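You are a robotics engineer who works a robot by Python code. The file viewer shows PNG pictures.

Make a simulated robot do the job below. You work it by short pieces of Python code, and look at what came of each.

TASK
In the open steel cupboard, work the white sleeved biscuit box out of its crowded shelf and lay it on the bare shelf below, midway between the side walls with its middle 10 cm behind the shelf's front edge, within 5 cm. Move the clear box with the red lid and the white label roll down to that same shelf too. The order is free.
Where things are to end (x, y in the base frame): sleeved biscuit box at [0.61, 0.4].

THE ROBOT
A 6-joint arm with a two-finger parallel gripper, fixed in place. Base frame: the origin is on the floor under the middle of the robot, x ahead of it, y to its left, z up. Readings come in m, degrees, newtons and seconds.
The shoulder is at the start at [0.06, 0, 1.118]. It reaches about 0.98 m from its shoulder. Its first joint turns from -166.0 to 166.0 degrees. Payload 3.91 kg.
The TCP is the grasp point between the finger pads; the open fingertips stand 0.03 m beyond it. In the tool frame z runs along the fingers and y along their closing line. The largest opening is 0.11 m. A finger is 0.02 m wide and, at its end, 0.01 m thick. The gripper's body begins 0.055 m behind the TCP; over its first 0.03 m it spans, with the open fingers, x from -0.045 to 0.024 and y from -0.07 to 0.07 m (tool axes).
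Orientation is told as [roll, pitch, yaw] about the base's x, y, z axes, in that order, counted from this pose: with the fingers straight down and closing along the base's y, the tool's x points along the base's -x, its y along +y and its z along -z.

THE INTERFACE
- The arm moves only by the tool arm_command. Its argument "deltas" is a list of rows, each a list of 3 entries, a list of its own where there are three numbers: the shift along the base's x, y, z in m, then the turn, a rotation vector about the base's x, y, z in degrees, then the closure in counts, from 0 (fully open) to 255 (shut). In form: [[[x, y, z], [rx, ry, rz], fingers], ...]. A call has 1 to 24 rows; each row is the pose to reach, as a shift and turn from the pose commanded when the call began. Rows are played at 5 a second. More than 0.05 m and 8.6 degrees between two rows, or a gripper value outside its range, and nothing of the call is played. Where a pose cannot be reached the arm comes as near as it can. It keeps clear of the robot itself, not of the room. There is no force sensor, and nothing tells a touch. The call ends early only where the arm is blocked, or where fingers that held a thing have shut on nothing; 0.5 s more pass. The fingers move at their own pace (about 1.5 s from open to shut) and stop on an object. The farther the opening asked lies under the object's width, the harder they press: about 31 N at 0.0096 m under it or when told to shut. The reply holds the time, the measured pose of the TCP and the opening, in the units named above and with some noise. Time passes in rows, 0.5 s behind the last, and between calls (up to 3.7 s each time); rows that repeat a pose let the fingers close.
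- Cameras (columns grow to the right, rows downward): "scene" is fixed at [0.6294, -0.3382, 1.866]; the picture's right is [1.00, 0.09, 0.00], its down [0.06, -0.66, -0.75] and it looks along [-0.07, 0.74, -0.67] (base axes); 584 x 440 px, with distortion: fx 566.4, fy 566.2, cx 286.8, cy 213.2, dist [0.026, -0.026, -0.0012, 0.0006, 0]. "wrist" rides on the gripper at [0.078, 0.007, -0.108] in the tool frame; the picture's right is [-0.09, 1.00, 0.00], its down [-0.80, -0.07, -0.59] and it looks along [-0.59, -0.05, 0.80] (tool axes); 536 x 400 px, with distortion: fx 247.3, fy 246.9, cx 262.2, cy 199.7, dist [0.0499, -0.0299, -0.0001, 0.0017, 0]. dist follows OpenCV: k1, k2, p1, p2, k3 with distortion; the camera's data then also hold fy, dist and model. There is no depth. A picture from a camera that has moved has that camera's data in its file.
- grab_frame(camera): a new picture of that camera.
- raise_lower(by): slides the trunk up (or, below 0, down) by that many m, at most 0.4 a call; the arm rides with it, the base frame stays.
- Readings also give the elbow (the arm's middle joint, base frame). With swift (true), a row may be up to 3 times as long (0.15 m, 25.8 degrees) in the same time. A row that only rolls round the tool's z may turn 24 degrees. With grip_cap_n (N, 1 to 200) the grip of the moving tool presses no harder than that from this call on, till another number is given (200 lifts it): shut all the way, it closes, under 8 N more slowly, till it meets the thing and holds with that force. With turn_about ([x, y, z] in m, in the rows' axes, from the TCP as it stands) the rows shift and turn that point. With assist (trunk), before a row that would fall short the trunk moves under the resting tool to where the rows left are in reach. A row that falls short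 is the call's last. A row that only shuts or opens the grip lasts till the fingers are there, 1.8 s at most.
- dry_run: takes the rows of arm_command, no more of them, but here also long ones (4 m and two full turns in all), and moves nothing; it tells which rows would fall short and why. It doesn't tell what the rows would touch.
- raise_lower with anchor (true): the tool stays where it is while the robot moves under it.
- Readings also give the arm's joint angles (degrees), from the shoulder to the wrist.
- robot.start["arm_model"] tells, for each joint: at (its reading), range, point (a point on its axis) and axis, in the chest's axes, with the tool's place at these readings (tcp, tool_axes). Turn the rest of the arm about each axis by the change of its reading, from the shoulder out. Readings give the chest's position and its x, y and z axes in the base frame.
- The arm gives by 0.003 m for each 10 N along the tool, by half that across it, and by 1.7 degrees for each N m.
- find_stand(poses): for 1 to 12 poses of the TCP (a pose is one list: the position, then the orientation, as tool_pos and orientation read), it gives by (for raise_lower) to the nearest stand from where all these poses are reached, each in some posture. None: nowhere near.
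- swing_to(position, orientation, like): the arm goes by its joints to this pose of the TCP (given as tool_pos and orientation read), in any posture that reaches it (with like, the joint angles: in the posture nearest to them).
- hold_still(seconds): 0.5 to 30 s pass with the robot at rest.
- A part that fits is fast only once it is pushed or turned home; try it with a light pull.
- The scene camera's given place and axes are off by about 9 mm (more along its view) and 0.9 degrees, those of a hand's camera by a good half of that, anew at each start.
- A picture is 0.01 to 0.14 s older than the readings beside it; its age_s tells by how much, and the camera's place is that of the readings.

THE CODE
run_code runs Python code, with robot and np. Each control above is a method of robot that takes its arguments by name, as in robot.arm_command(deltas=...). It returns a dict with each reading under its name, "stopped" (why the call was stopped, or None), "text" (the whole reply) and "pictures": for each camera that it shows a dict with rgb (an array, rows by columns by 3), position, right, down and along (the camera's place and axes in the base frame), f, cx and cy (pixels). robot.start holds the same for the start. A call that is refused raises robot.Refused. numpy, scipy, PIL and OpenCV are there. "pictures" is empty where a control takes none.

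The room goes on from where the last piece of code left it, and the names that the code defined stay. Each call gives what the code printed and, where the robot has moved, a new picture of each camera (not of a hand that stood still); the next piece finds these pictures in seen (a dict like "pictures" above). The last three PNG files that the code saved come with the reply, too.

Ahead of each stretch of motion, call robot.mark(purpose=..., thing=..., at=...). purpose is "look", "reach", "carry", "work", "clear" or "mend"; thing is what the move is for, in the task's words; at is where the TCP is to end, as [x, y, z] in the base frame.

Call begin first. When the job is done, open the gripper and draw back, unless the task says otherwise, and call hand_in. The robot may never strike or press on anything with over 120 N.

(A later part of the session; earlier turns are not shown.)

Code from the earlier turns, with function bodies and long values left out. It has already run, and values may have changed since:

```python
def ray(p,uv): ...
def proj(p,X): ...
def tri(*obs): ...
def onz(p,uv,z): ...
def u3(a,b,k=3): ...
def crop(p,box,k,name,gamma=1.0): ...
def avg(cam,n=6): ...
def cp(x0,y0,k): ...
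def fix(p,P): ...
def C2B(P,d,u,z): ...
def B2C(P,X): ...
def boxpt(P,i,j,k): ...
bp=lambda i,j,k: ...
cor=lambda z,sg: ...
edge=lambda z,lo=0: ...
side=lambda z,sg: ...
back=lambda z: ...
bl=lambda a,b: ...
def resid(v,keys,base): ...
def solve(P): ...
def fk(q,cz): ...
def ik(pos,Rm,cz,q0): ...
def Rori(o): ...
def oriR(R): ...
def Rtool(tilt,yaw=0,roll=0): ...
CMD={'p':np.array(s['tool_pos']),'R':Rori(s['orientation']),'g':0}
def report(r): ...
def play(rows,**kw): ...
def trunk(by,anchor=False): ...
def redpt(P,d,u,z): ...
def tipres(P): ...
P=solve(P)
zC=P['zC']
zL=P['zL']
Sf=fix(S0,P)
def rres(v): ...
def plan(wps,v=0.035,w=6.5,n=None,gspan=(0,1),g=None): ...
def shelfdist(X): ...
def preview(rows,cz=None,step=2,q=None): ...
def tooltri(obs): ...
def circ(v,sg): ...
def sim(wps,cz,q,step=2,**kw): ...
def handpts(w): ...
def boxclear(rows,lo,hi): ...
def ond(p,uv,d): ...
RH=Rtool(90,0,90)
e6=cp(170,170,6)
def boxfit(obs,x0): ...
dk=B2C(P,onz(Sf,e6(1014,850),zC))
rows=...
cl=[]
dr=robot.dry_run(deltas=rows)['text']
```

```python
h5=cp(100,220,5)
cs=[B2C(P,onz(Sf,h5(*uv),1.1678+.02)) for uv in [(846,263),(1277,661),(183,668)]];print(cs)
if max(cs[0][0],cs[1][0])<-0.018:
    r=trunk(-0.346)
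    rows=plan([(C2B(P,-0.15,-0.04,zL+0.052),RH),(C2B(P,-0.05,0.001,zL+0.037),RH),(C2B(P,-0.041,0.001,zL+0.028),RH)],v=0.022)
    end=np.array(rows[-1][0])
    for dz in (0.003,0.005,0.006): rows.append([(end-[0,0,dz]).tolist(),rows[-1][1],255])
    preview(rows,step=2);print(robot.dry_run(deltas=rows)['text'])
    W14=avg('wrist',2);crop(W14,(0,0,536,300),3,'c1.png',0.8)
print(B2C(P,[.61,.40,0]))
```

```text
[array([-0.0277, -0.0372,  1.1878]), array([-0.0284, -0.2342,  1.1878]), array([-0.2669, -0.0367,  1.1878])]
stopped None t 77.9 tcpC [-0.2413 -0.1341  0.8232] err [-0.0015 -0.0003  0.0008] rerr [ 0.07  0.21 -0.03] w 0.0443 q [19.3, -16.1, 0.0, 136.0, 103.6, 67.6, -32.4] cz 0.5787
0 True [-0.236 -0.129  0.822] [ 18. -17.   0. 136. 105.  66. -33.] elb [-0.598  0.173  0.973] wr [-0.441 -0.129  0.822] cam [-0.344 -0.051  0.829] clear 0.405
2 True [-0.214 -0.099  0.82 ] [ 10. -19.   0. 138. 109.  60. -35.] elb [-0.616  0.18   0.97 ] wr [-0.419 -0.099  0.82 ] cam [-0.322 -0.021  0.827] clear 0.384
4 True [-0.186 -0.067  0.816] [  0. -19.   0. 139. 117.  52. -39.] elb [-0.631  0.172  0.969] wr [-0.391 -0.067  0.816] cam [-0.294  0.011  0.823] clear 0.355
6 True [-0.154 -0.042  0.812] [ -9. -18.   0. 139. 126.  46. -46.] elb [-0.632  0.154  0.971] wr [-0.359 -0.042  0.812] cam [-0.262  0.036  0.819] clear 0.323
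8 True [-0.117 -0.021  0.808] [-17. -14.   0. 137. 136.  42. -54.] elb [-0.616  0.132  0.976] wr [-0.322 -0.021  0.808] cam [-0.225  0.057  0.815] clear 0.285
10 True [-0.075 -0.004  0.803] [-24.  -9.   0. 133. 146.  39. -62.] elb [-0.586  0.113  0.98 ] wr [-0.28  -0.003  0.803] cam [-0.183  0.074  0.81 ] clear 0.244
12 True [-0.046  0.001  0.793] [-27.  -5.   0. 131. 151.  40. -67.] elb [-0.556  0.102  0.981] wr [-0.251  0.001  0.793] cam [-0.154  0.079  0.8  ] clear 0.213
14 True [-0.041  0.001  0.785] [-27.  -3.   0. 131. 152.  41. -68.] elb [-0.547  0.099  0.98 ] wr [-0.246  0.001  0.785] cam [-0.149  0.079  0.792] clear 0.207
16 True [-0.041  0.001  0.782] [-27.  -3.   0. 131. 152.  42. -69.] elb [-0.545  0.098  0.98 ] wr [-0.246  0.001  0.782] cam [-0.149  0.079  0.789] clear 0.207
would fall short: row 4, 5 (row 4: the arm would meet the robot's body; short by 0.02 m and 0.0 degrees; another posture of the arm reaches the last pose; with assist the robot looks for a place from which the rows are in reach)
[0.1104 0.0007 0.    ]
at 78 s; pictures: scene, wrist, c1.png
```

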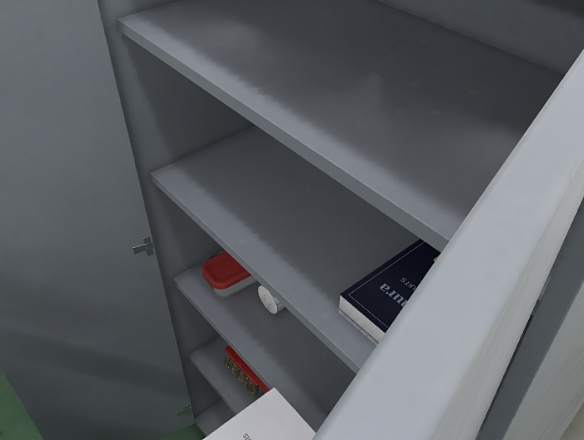

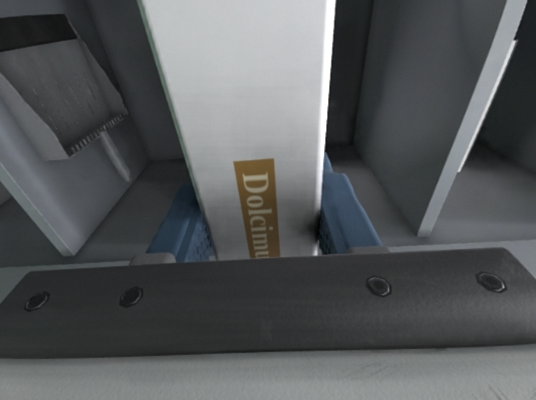

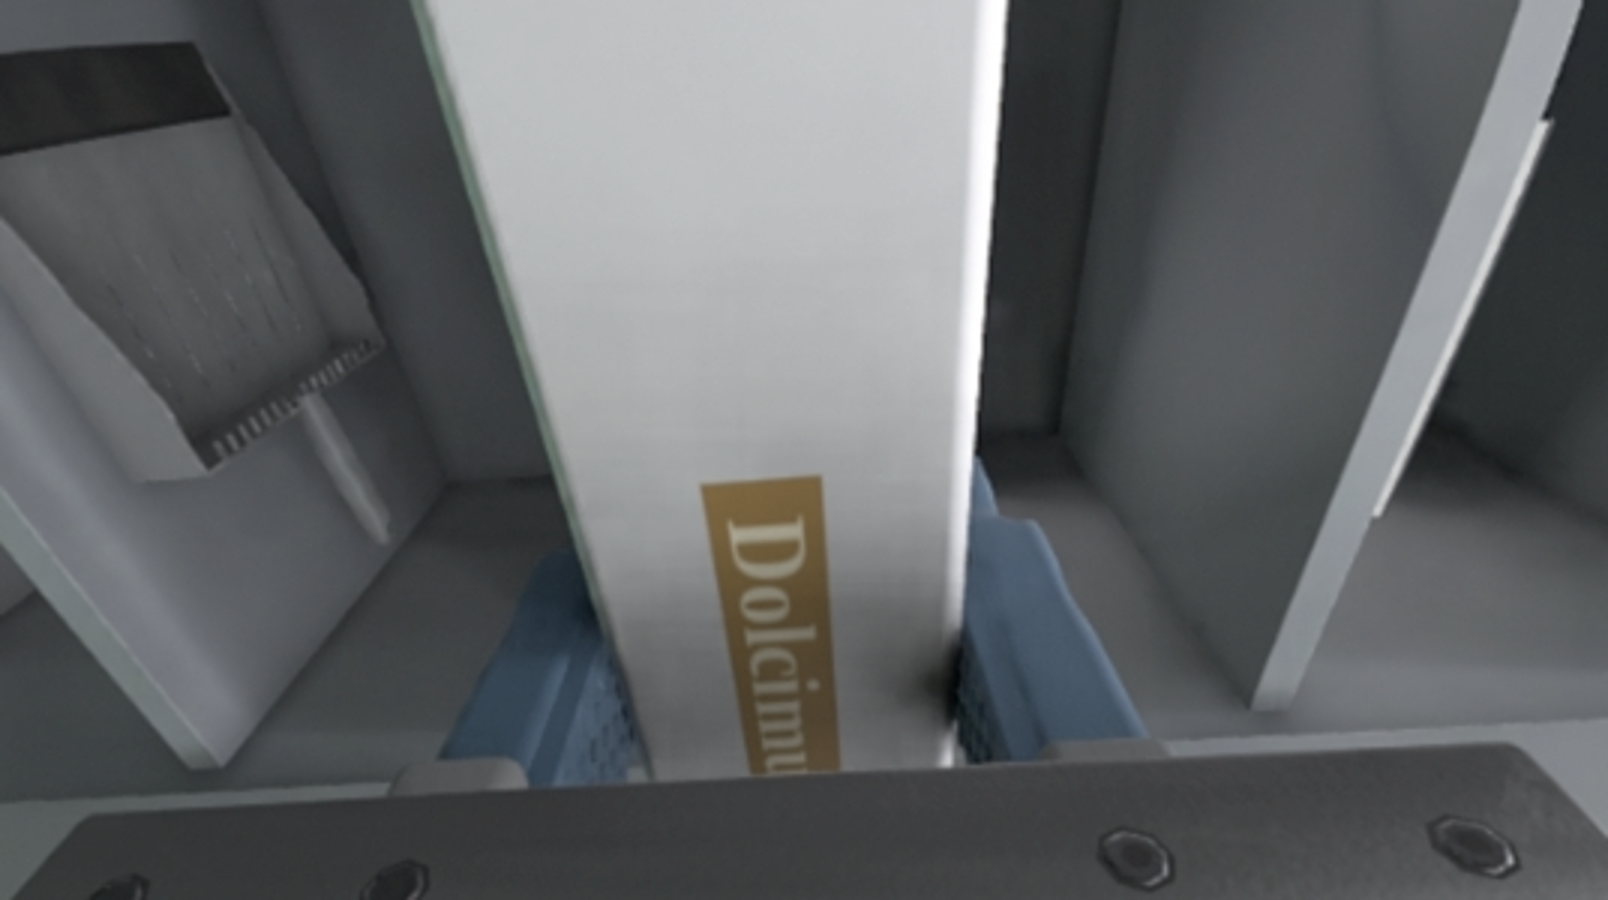

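```python
rows=plan([(C2B(P,-0.15,-0.09,zL+0.054),RH),(C2B(P,-0.052,-0.004,zL+0.038),RH),(C2B(P,-0.042,0.001,zL+0.028),RH)],v=0.022)
end=np.array(rows[-1][0])
for dz in (0.003,0.005,0.006): rows.append([(end-[0,0,dz]).tolist(),rows[-1][1],255])
preview(rows,step=2);dr=robot.dry_run(deltas=rows)['text'];print(dr)
if 'every row' in dr:
    r=play(rows)
    S15=avg('scene',2);crop(S15,(160,240,400,440),6,'c1.png',0.7)
```

```text
0 True [-0.233 -0.133  0.822] [ 18. -16.   0. 136. 105.  66. -33.] elb [-0.596  0.168  0.974] wr [-0.438 -0.132  0.822] cam [-0.341 -0.055  0.829] clear 0.403
2 True [-0.202 -0.119  0.819] [ 10. -15.   0. 136. 110.  60. -36.] elb [-0.6    0.158  0.975] wr [-0.407 -0.119  0.819] cam [-0.31  -0.041  0.826] clear 0.371
4 True [-0.165 -0.1    0.815] [  2. -13.   0. 135. 116.  54. -40.] elb [-0.6    0.144  0.977] wr [-0.37  -0.099  0.815] cam [-0.273 -0.022  0.822] clear 0.335
6 True [-0.132 -0.076  0.812] [ -6. -12.   0. 134. 124.  49. -46.] elb [-0.597  0.131  0.978] wr [-0.337 -0.076  0.812] cam [-0.24   0.002  0.819] clear 0.301
8 True [-0.1   -0.046  0.808] [-14. -10.   0. 133. 133.  44. -52.] elb [-0.59   0.12   0.979] wr [-0.305 -0.046  0.808] cam [-0.208  0.032  0.815] clear 0.269
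10 True [-0.07  -0.018  0.803] [-22.  -8.   0. 132. 143.  40. -60.] elb [-0.577  0.11   0.98 ] wr [-0.275 -0.017  0.803] cam [-0.178  0.06   0.81 ] clear 0.239
12 True [-0.047 -0.001  0.793] [-26.  -4.   0. 131. 150.  40. -66.] elb [-0.556  0.102  0.981] wr [-0.252 -0.001  0.793] cam [-0.155  0.077  0.8  ] clear 0.214
14 True [-0.042  0.001  0.785] [-27.  -3.   0. 131. 152.  41. -68.] elb [-0.548  0.099  0.98 ] wr [-0.247  0.001  0.785] cam [-0.15   0.079  0.792] clear 0.208
16 True [-0.042  0.001  0.782] [-27.  -3.   0. 131. 152.  42. -68.] elb [-0.546  0.098  0.98 ] wr [-0.247  0.001  0.782] cam [-0.15   0.079  0.789] clear 0.208
every row is in reach
stopped None t 81.5 tcpC [-0.044   0.0014  0.7811] err [-0.0017 -0.0012 -0.0006] rerr [ 0.07  0.07 -0.03] w 0.0443 q [-26.7, -3.1, 0.0, 131.5, 152.4, 41.9, -68.7] cz 0.5787
at 82 s; pictures: scene, wrist, c1.png
```

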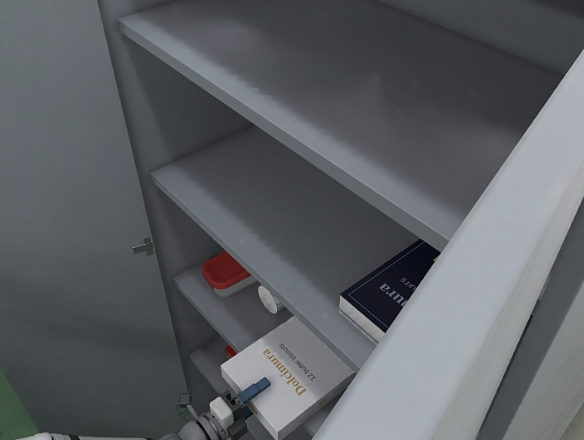

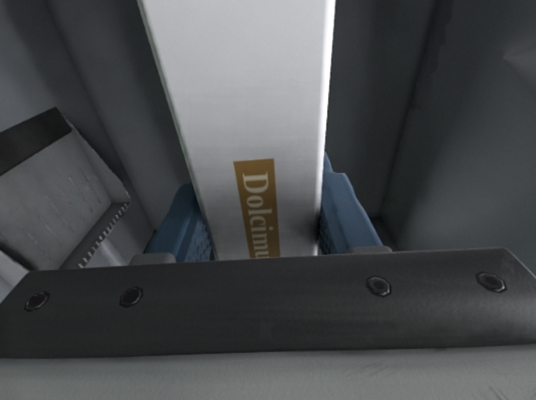

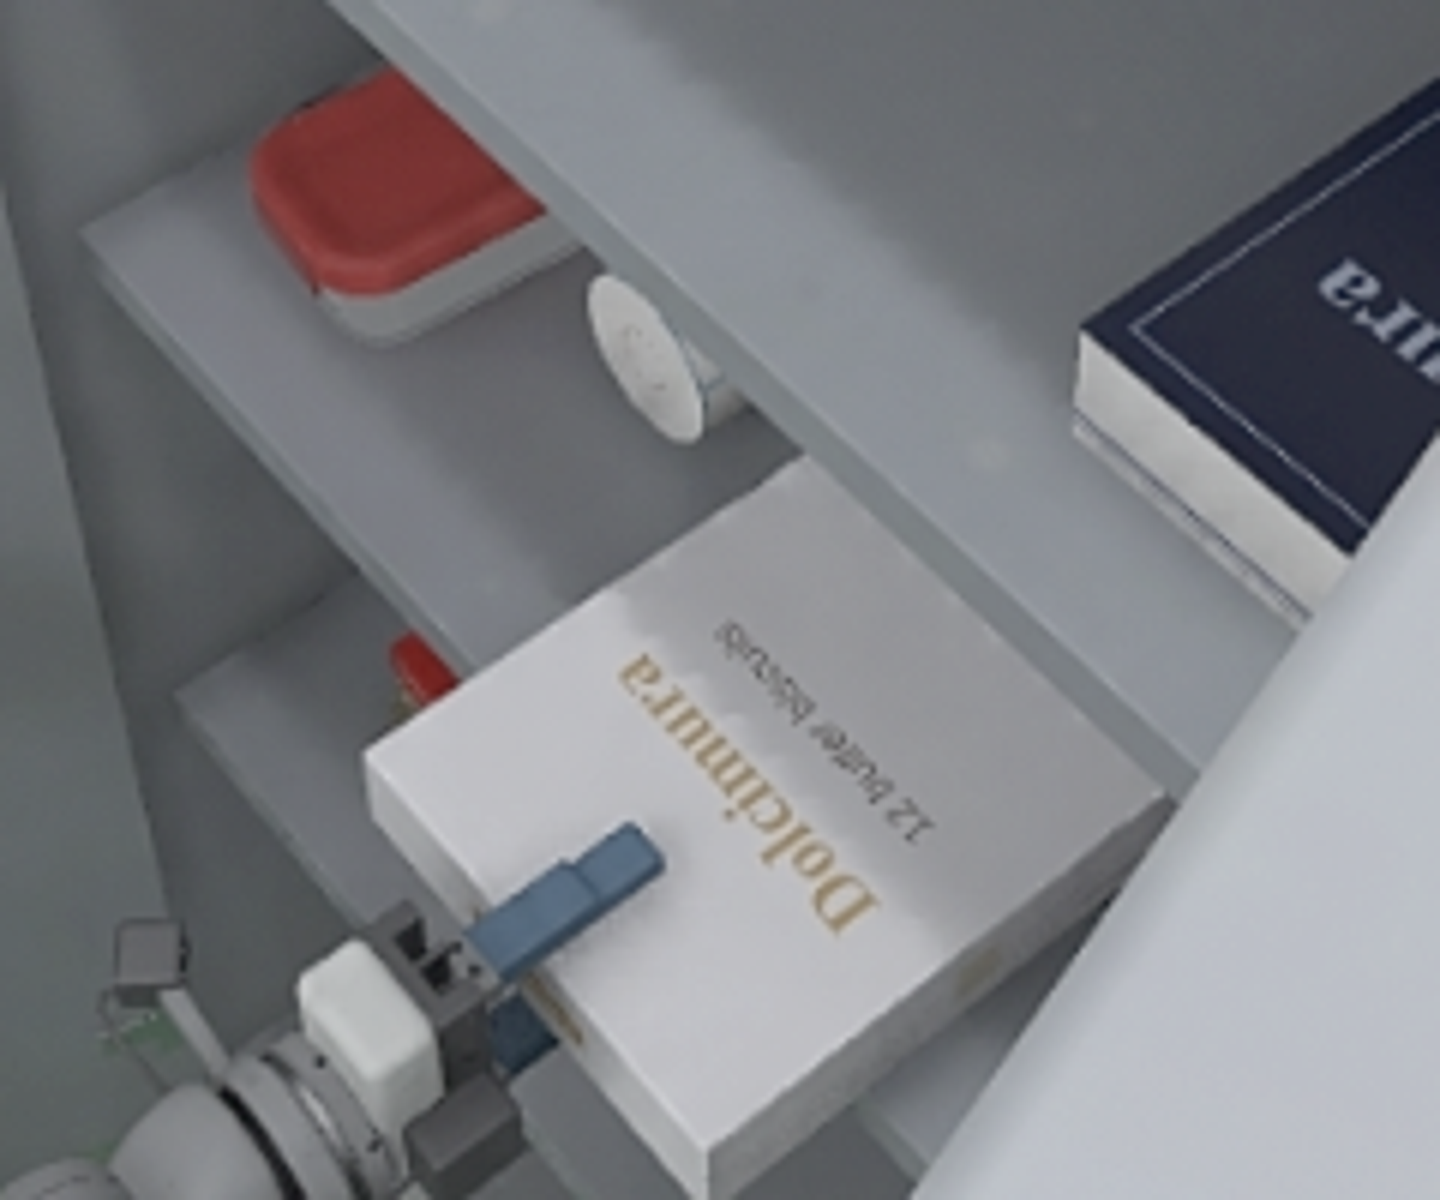

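```python
bk=C2B(P,-0.113,0.001,zL+0.022)
robot.mark(purpose='clear',thing='white sleeved biscuit box',at=bk.tolist())
rows=plan([(bk,RH)],v=0.024)
for x in rows: x[2]=105
dr=robot.dry_run(deltas=rows)['text'];print(dr)
if 'every row' in dr:
    r=play([[[0,0,0],[0,0,0],105]])
    if r['width']>0.058:
        r=play(rows+[[rows[-1][0],rows[-1][1],222]])
        S16=avg('scene',2);crop(S16,(160,240,400,440),6,'c1.png',0.7)
```

```text
every row is in reach
stopped None t 82.3 tcpC [-0.044   0.0014  0.7811] err [-0.0017 -0.0012 -0.0006] rerr [0.07 0.07 0.07] w 0.0643 q [-26.7, -3.0, 0.0, 131.5, 152.4, 41.9, -68.7] cz 0.5787
stopped None t 84.6 tcpC [-0.1159  0.0009  0.7813] err [-0.002  -0.0021 -0.0004] rerr [-0.   -0.   -0.13] w 0.0136 q [-21.6, -13.0, 0.0, 140.8, 145.2, 43.4, -63.1] cz 0.5787
at 85 s; pictures: scene, wrist, c1.png
```

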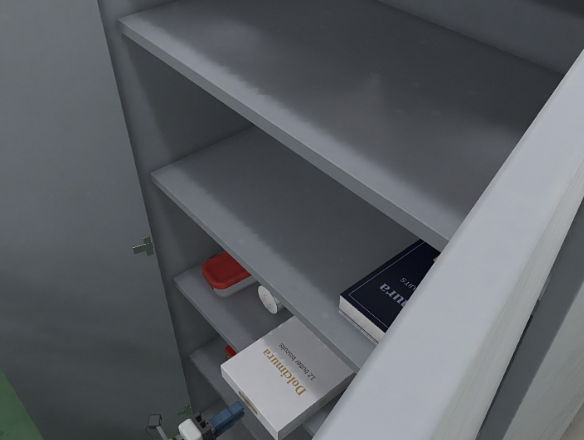

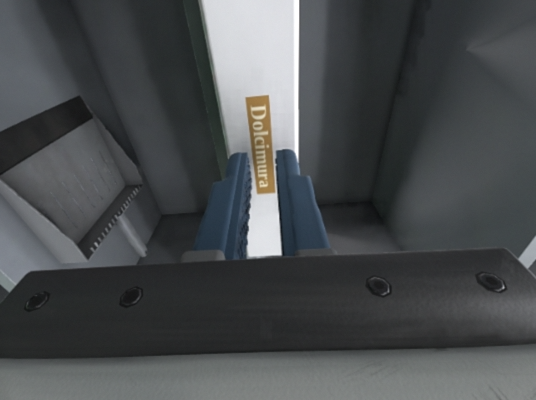

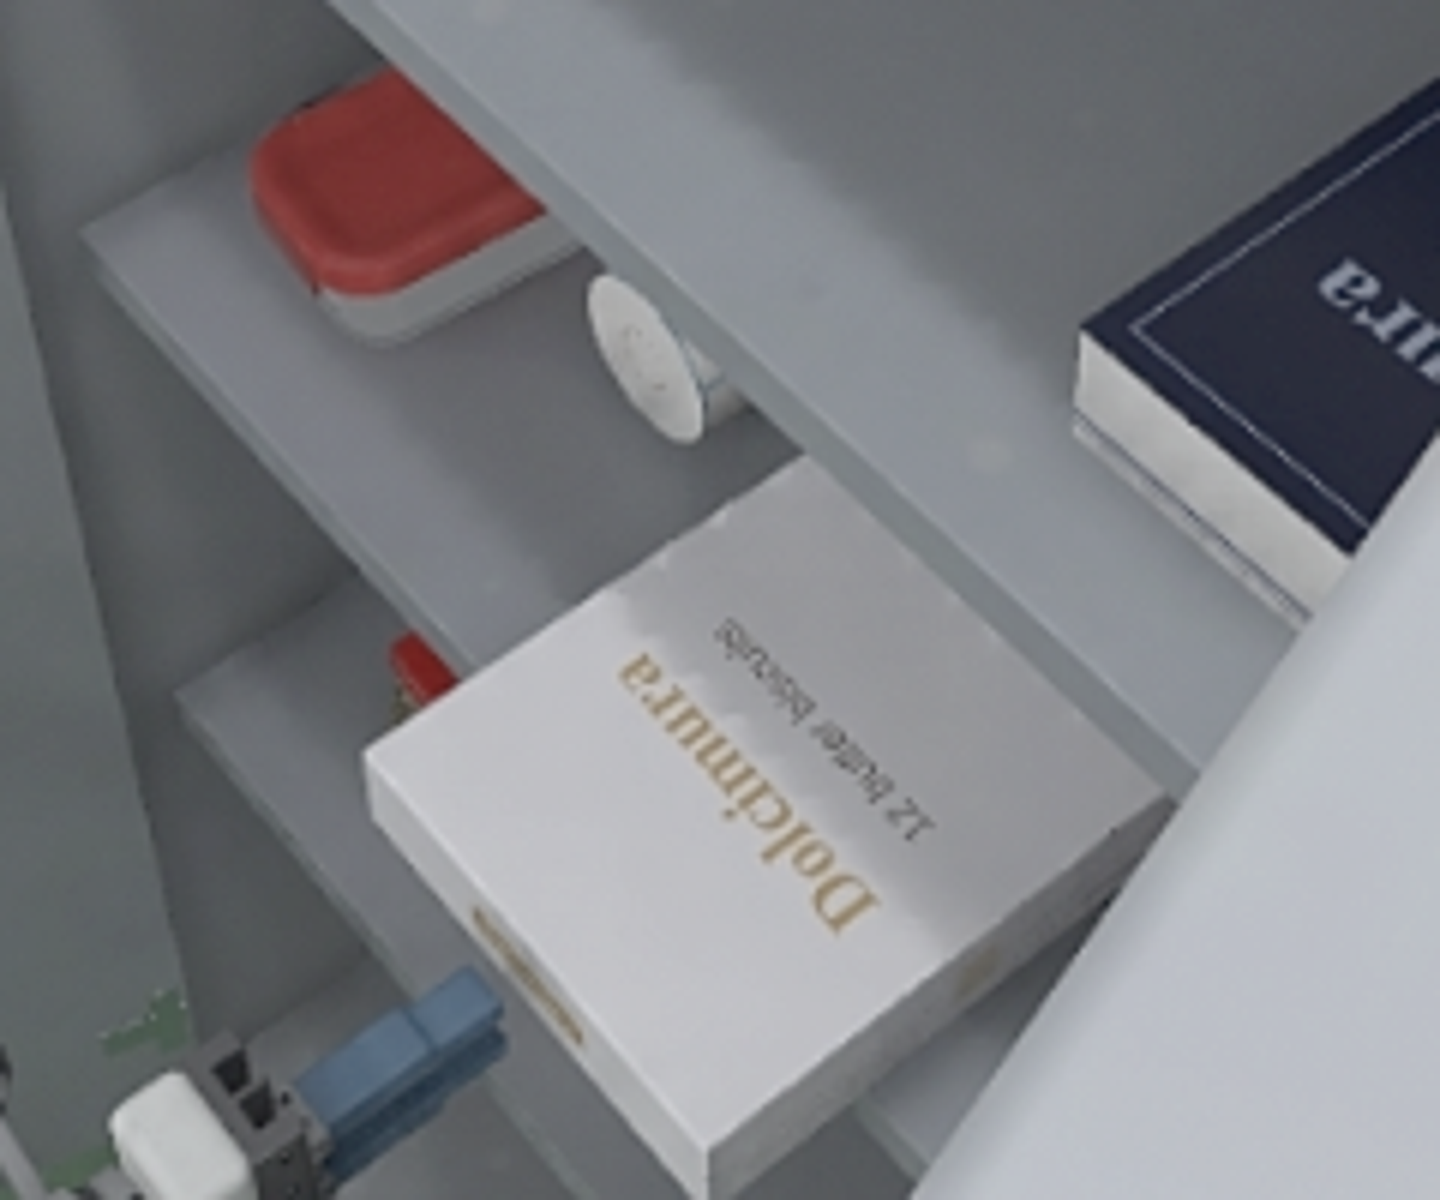

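```python
m6=cp(160,240,6)
cs=[B2C(P,onz(Sf,m6(*uv),zL+P['bh'])) for uv in [(362,753),(709,1153),(1164,794)]];print(cs)
tg=C2B(P,-0.043,0.0005,zL+0.022)
robot.mark(purpose='work',thing='white sleeved biscuit box',at=tg.tolist())
r=play(plan([(tg,RH)],v=0.012))
S17=avg('scene',3);crop(S17,(160,240,400,440),6,'c1.png',0.7)
```

```text
[array([-0.0684,  0.0997,  0.8017]), array([-0.0676, -0.0986,  0.8017]), array([ 0.1421, -0.099 ,  0.8017])]
stopped None t 86.5 tcpC [-0.0442  0.0006  0.7807] err [-0.0009 -0.0008 -0.001 ] rerr [-0.   -0.   -0.13] w 0.0135 q [-26.6, -3.2, 0.0, 131.6, 152.3, 42.0, -68.6] cz 0.5787
at 87 s; pictures: scene, wrist, c1.png
```

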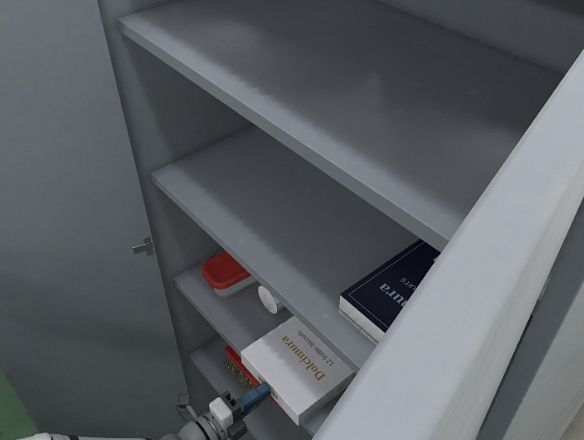

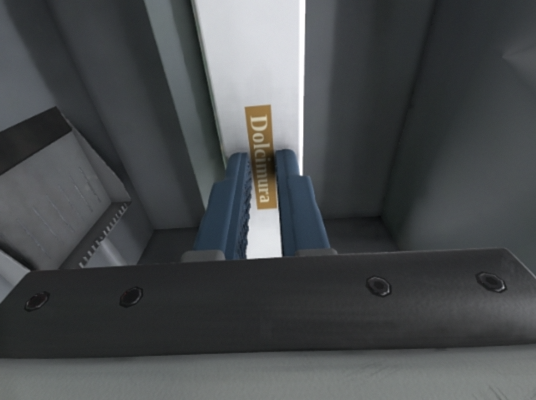

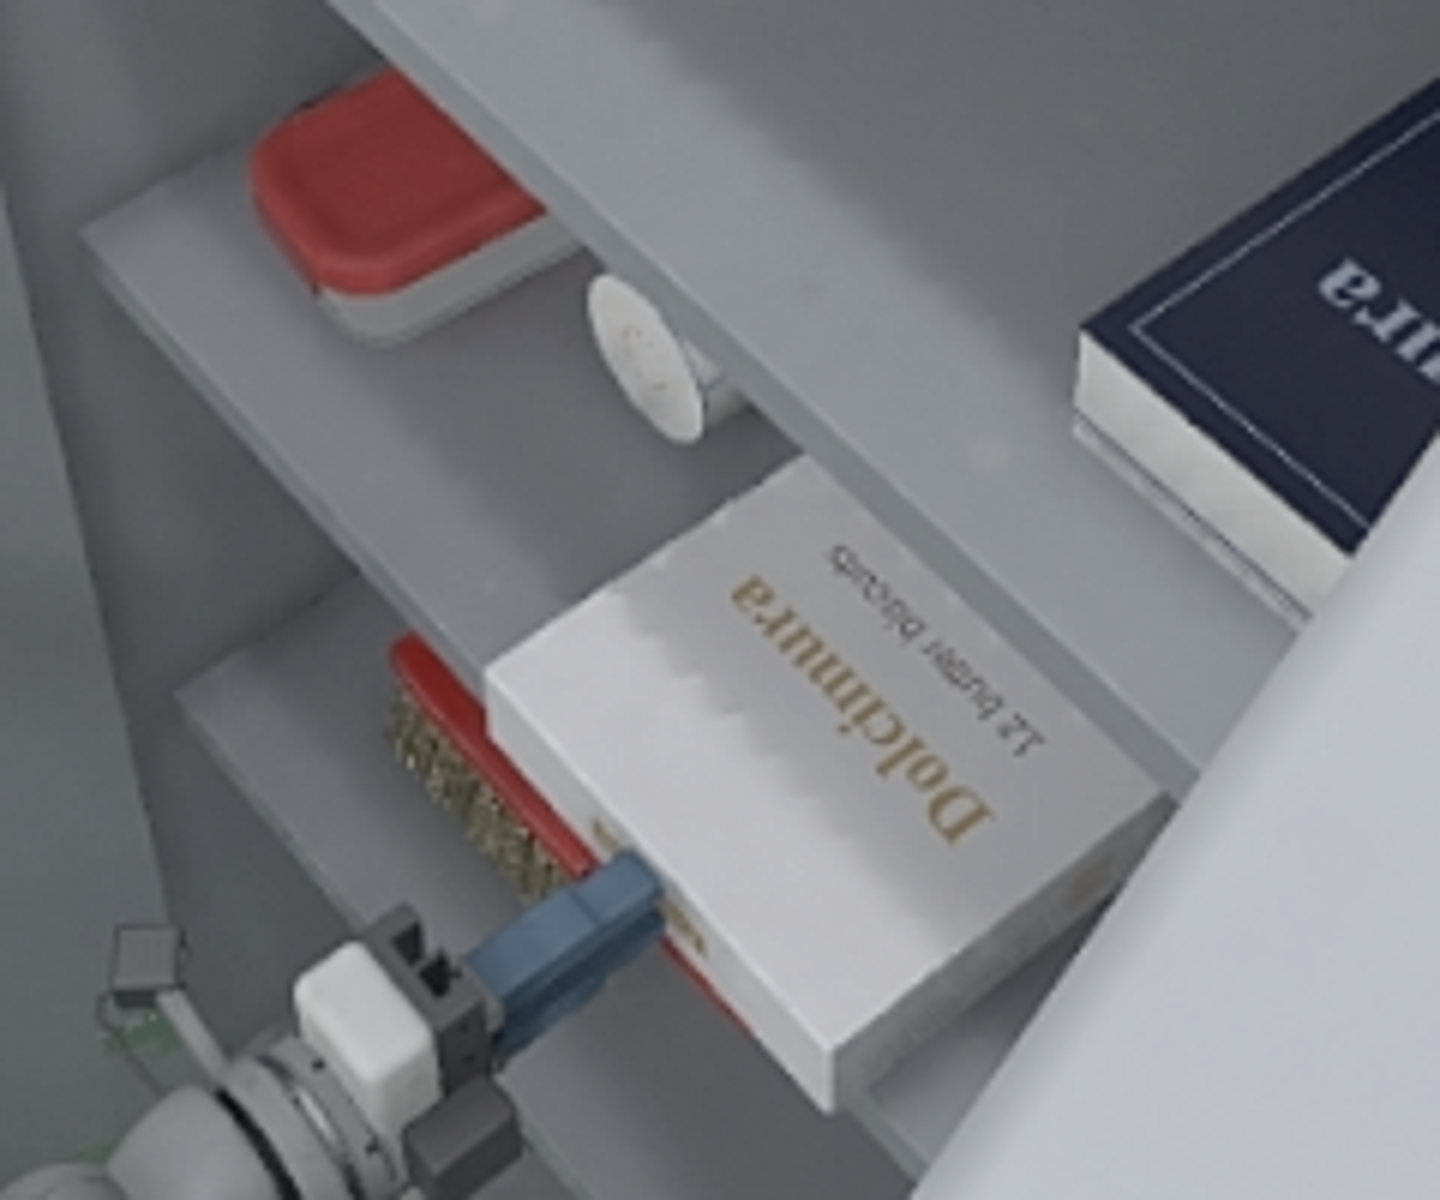

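```python
a,b=[B2C(P,onz(Sf,m6(*uv),zL+P['bh'])) for uv in [(486,668),(832,1052)]]
e=(a-b)/np.linalg.norm(a-b);mid=(a+b)/2+np.array([e[1],-e[0],0])*P['bl']/2
print(a,b,'middle',mid,C2B(P,*mid))
if np.linalg.norm(C2B(P,*mid)[:2]-[.61,.40])<0.02:
    tg=C2B(P,-0.16,-0.10,zL+0.06)
    robot.mark(purpose='clear',thing='white sleeved biscuit box',at=tg.tolist())
    rows=plan([(C2B(P,-0.068,0.0,zL+0.023),RH),(tg,RH)],v=0.028,g=0,gspan=(0.25,0.7))
    dr=robot.dry_run(deltas=rows)['text'];print(dr)
    if 'every row' in dr: r=play(rows)
    crop(avg('scene',3),(160,220,440,440),5,'c1.png',0.7)
```

```text
[-0.0125  0.1     0.8017] [-0.0135 -0.0977  0.8017] middle [0.107  0.0006 0.8017] [0.6077 0.3975 0.8017]
every row is in reach
stopped None t 88.6 tcpC [-0.1623 -0.1005  0.8204] err [-0.0012 -0.002   0.0007] rerr [ 0.    0.14 -0.13] w 0.1099 q [1.6, -13.2, 0.0, 134.1, 116.1, 53.7, -39.6] cz 0.5787
at 89 s; pictures: scene, wrist, c1.png
```

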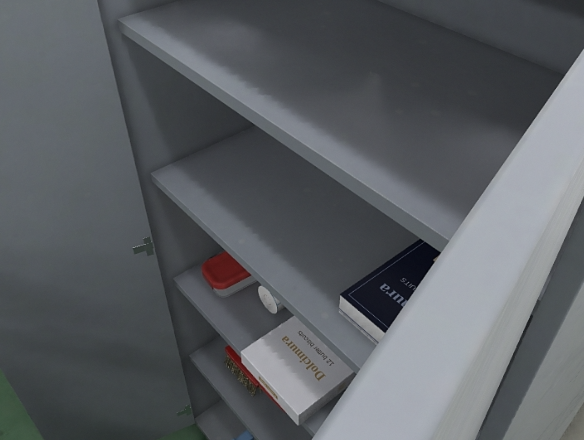

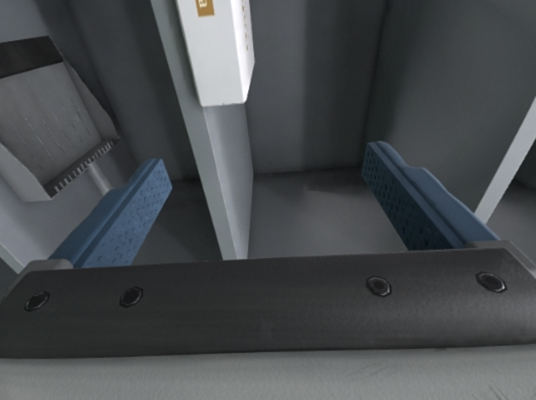

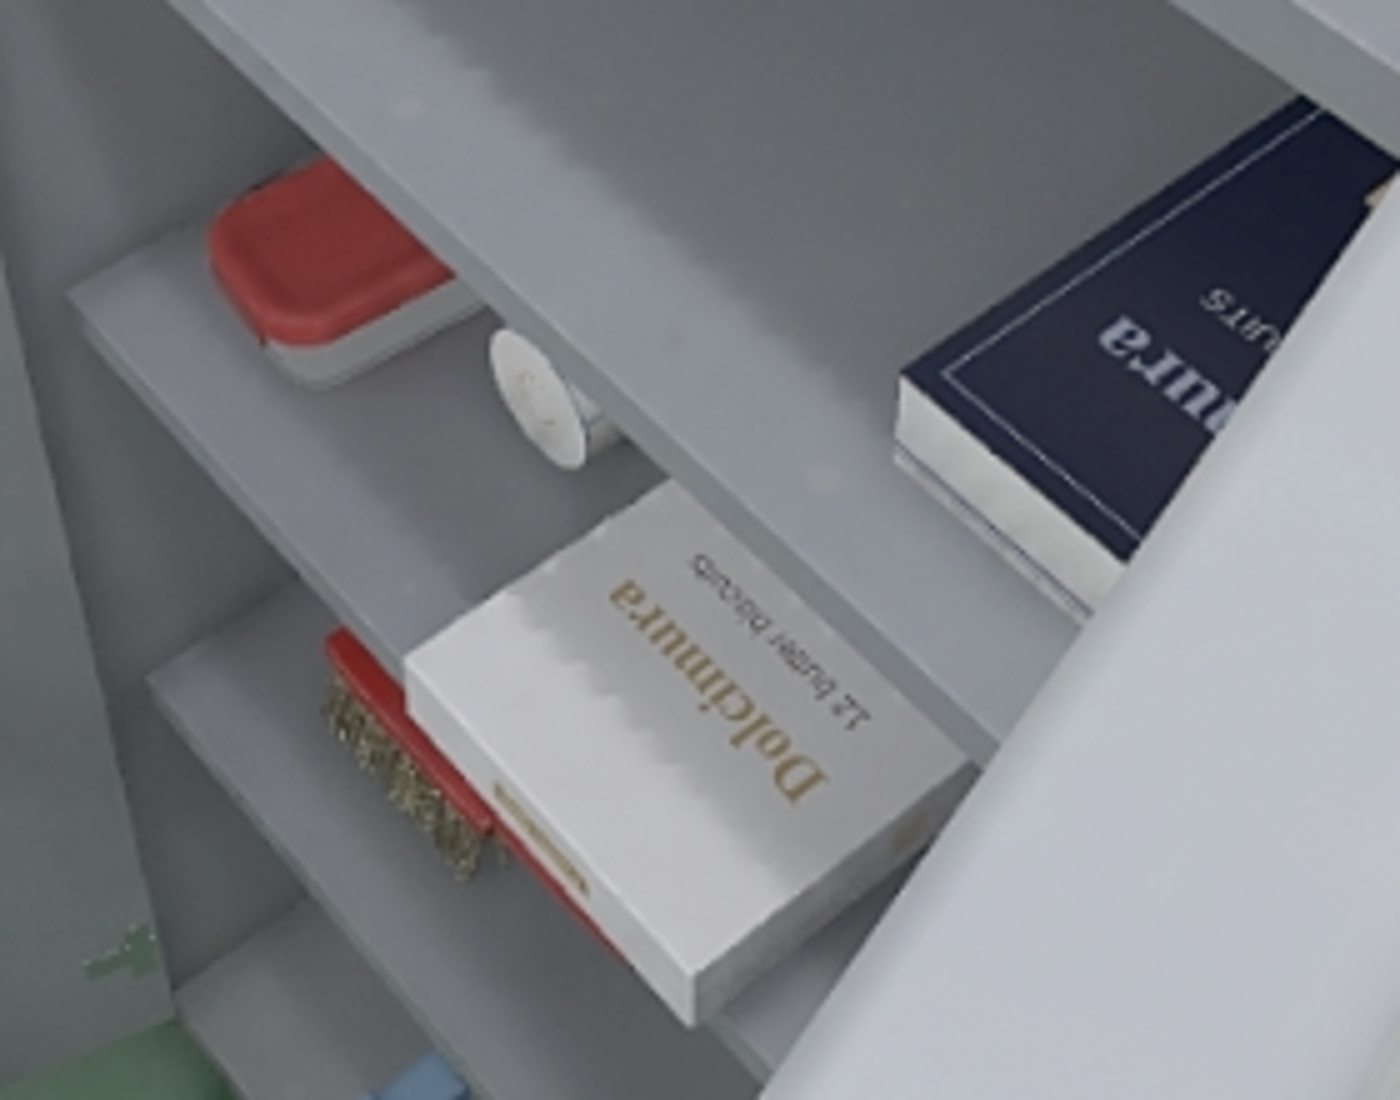

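Request:
hand_in()

```text
Handed in.
```

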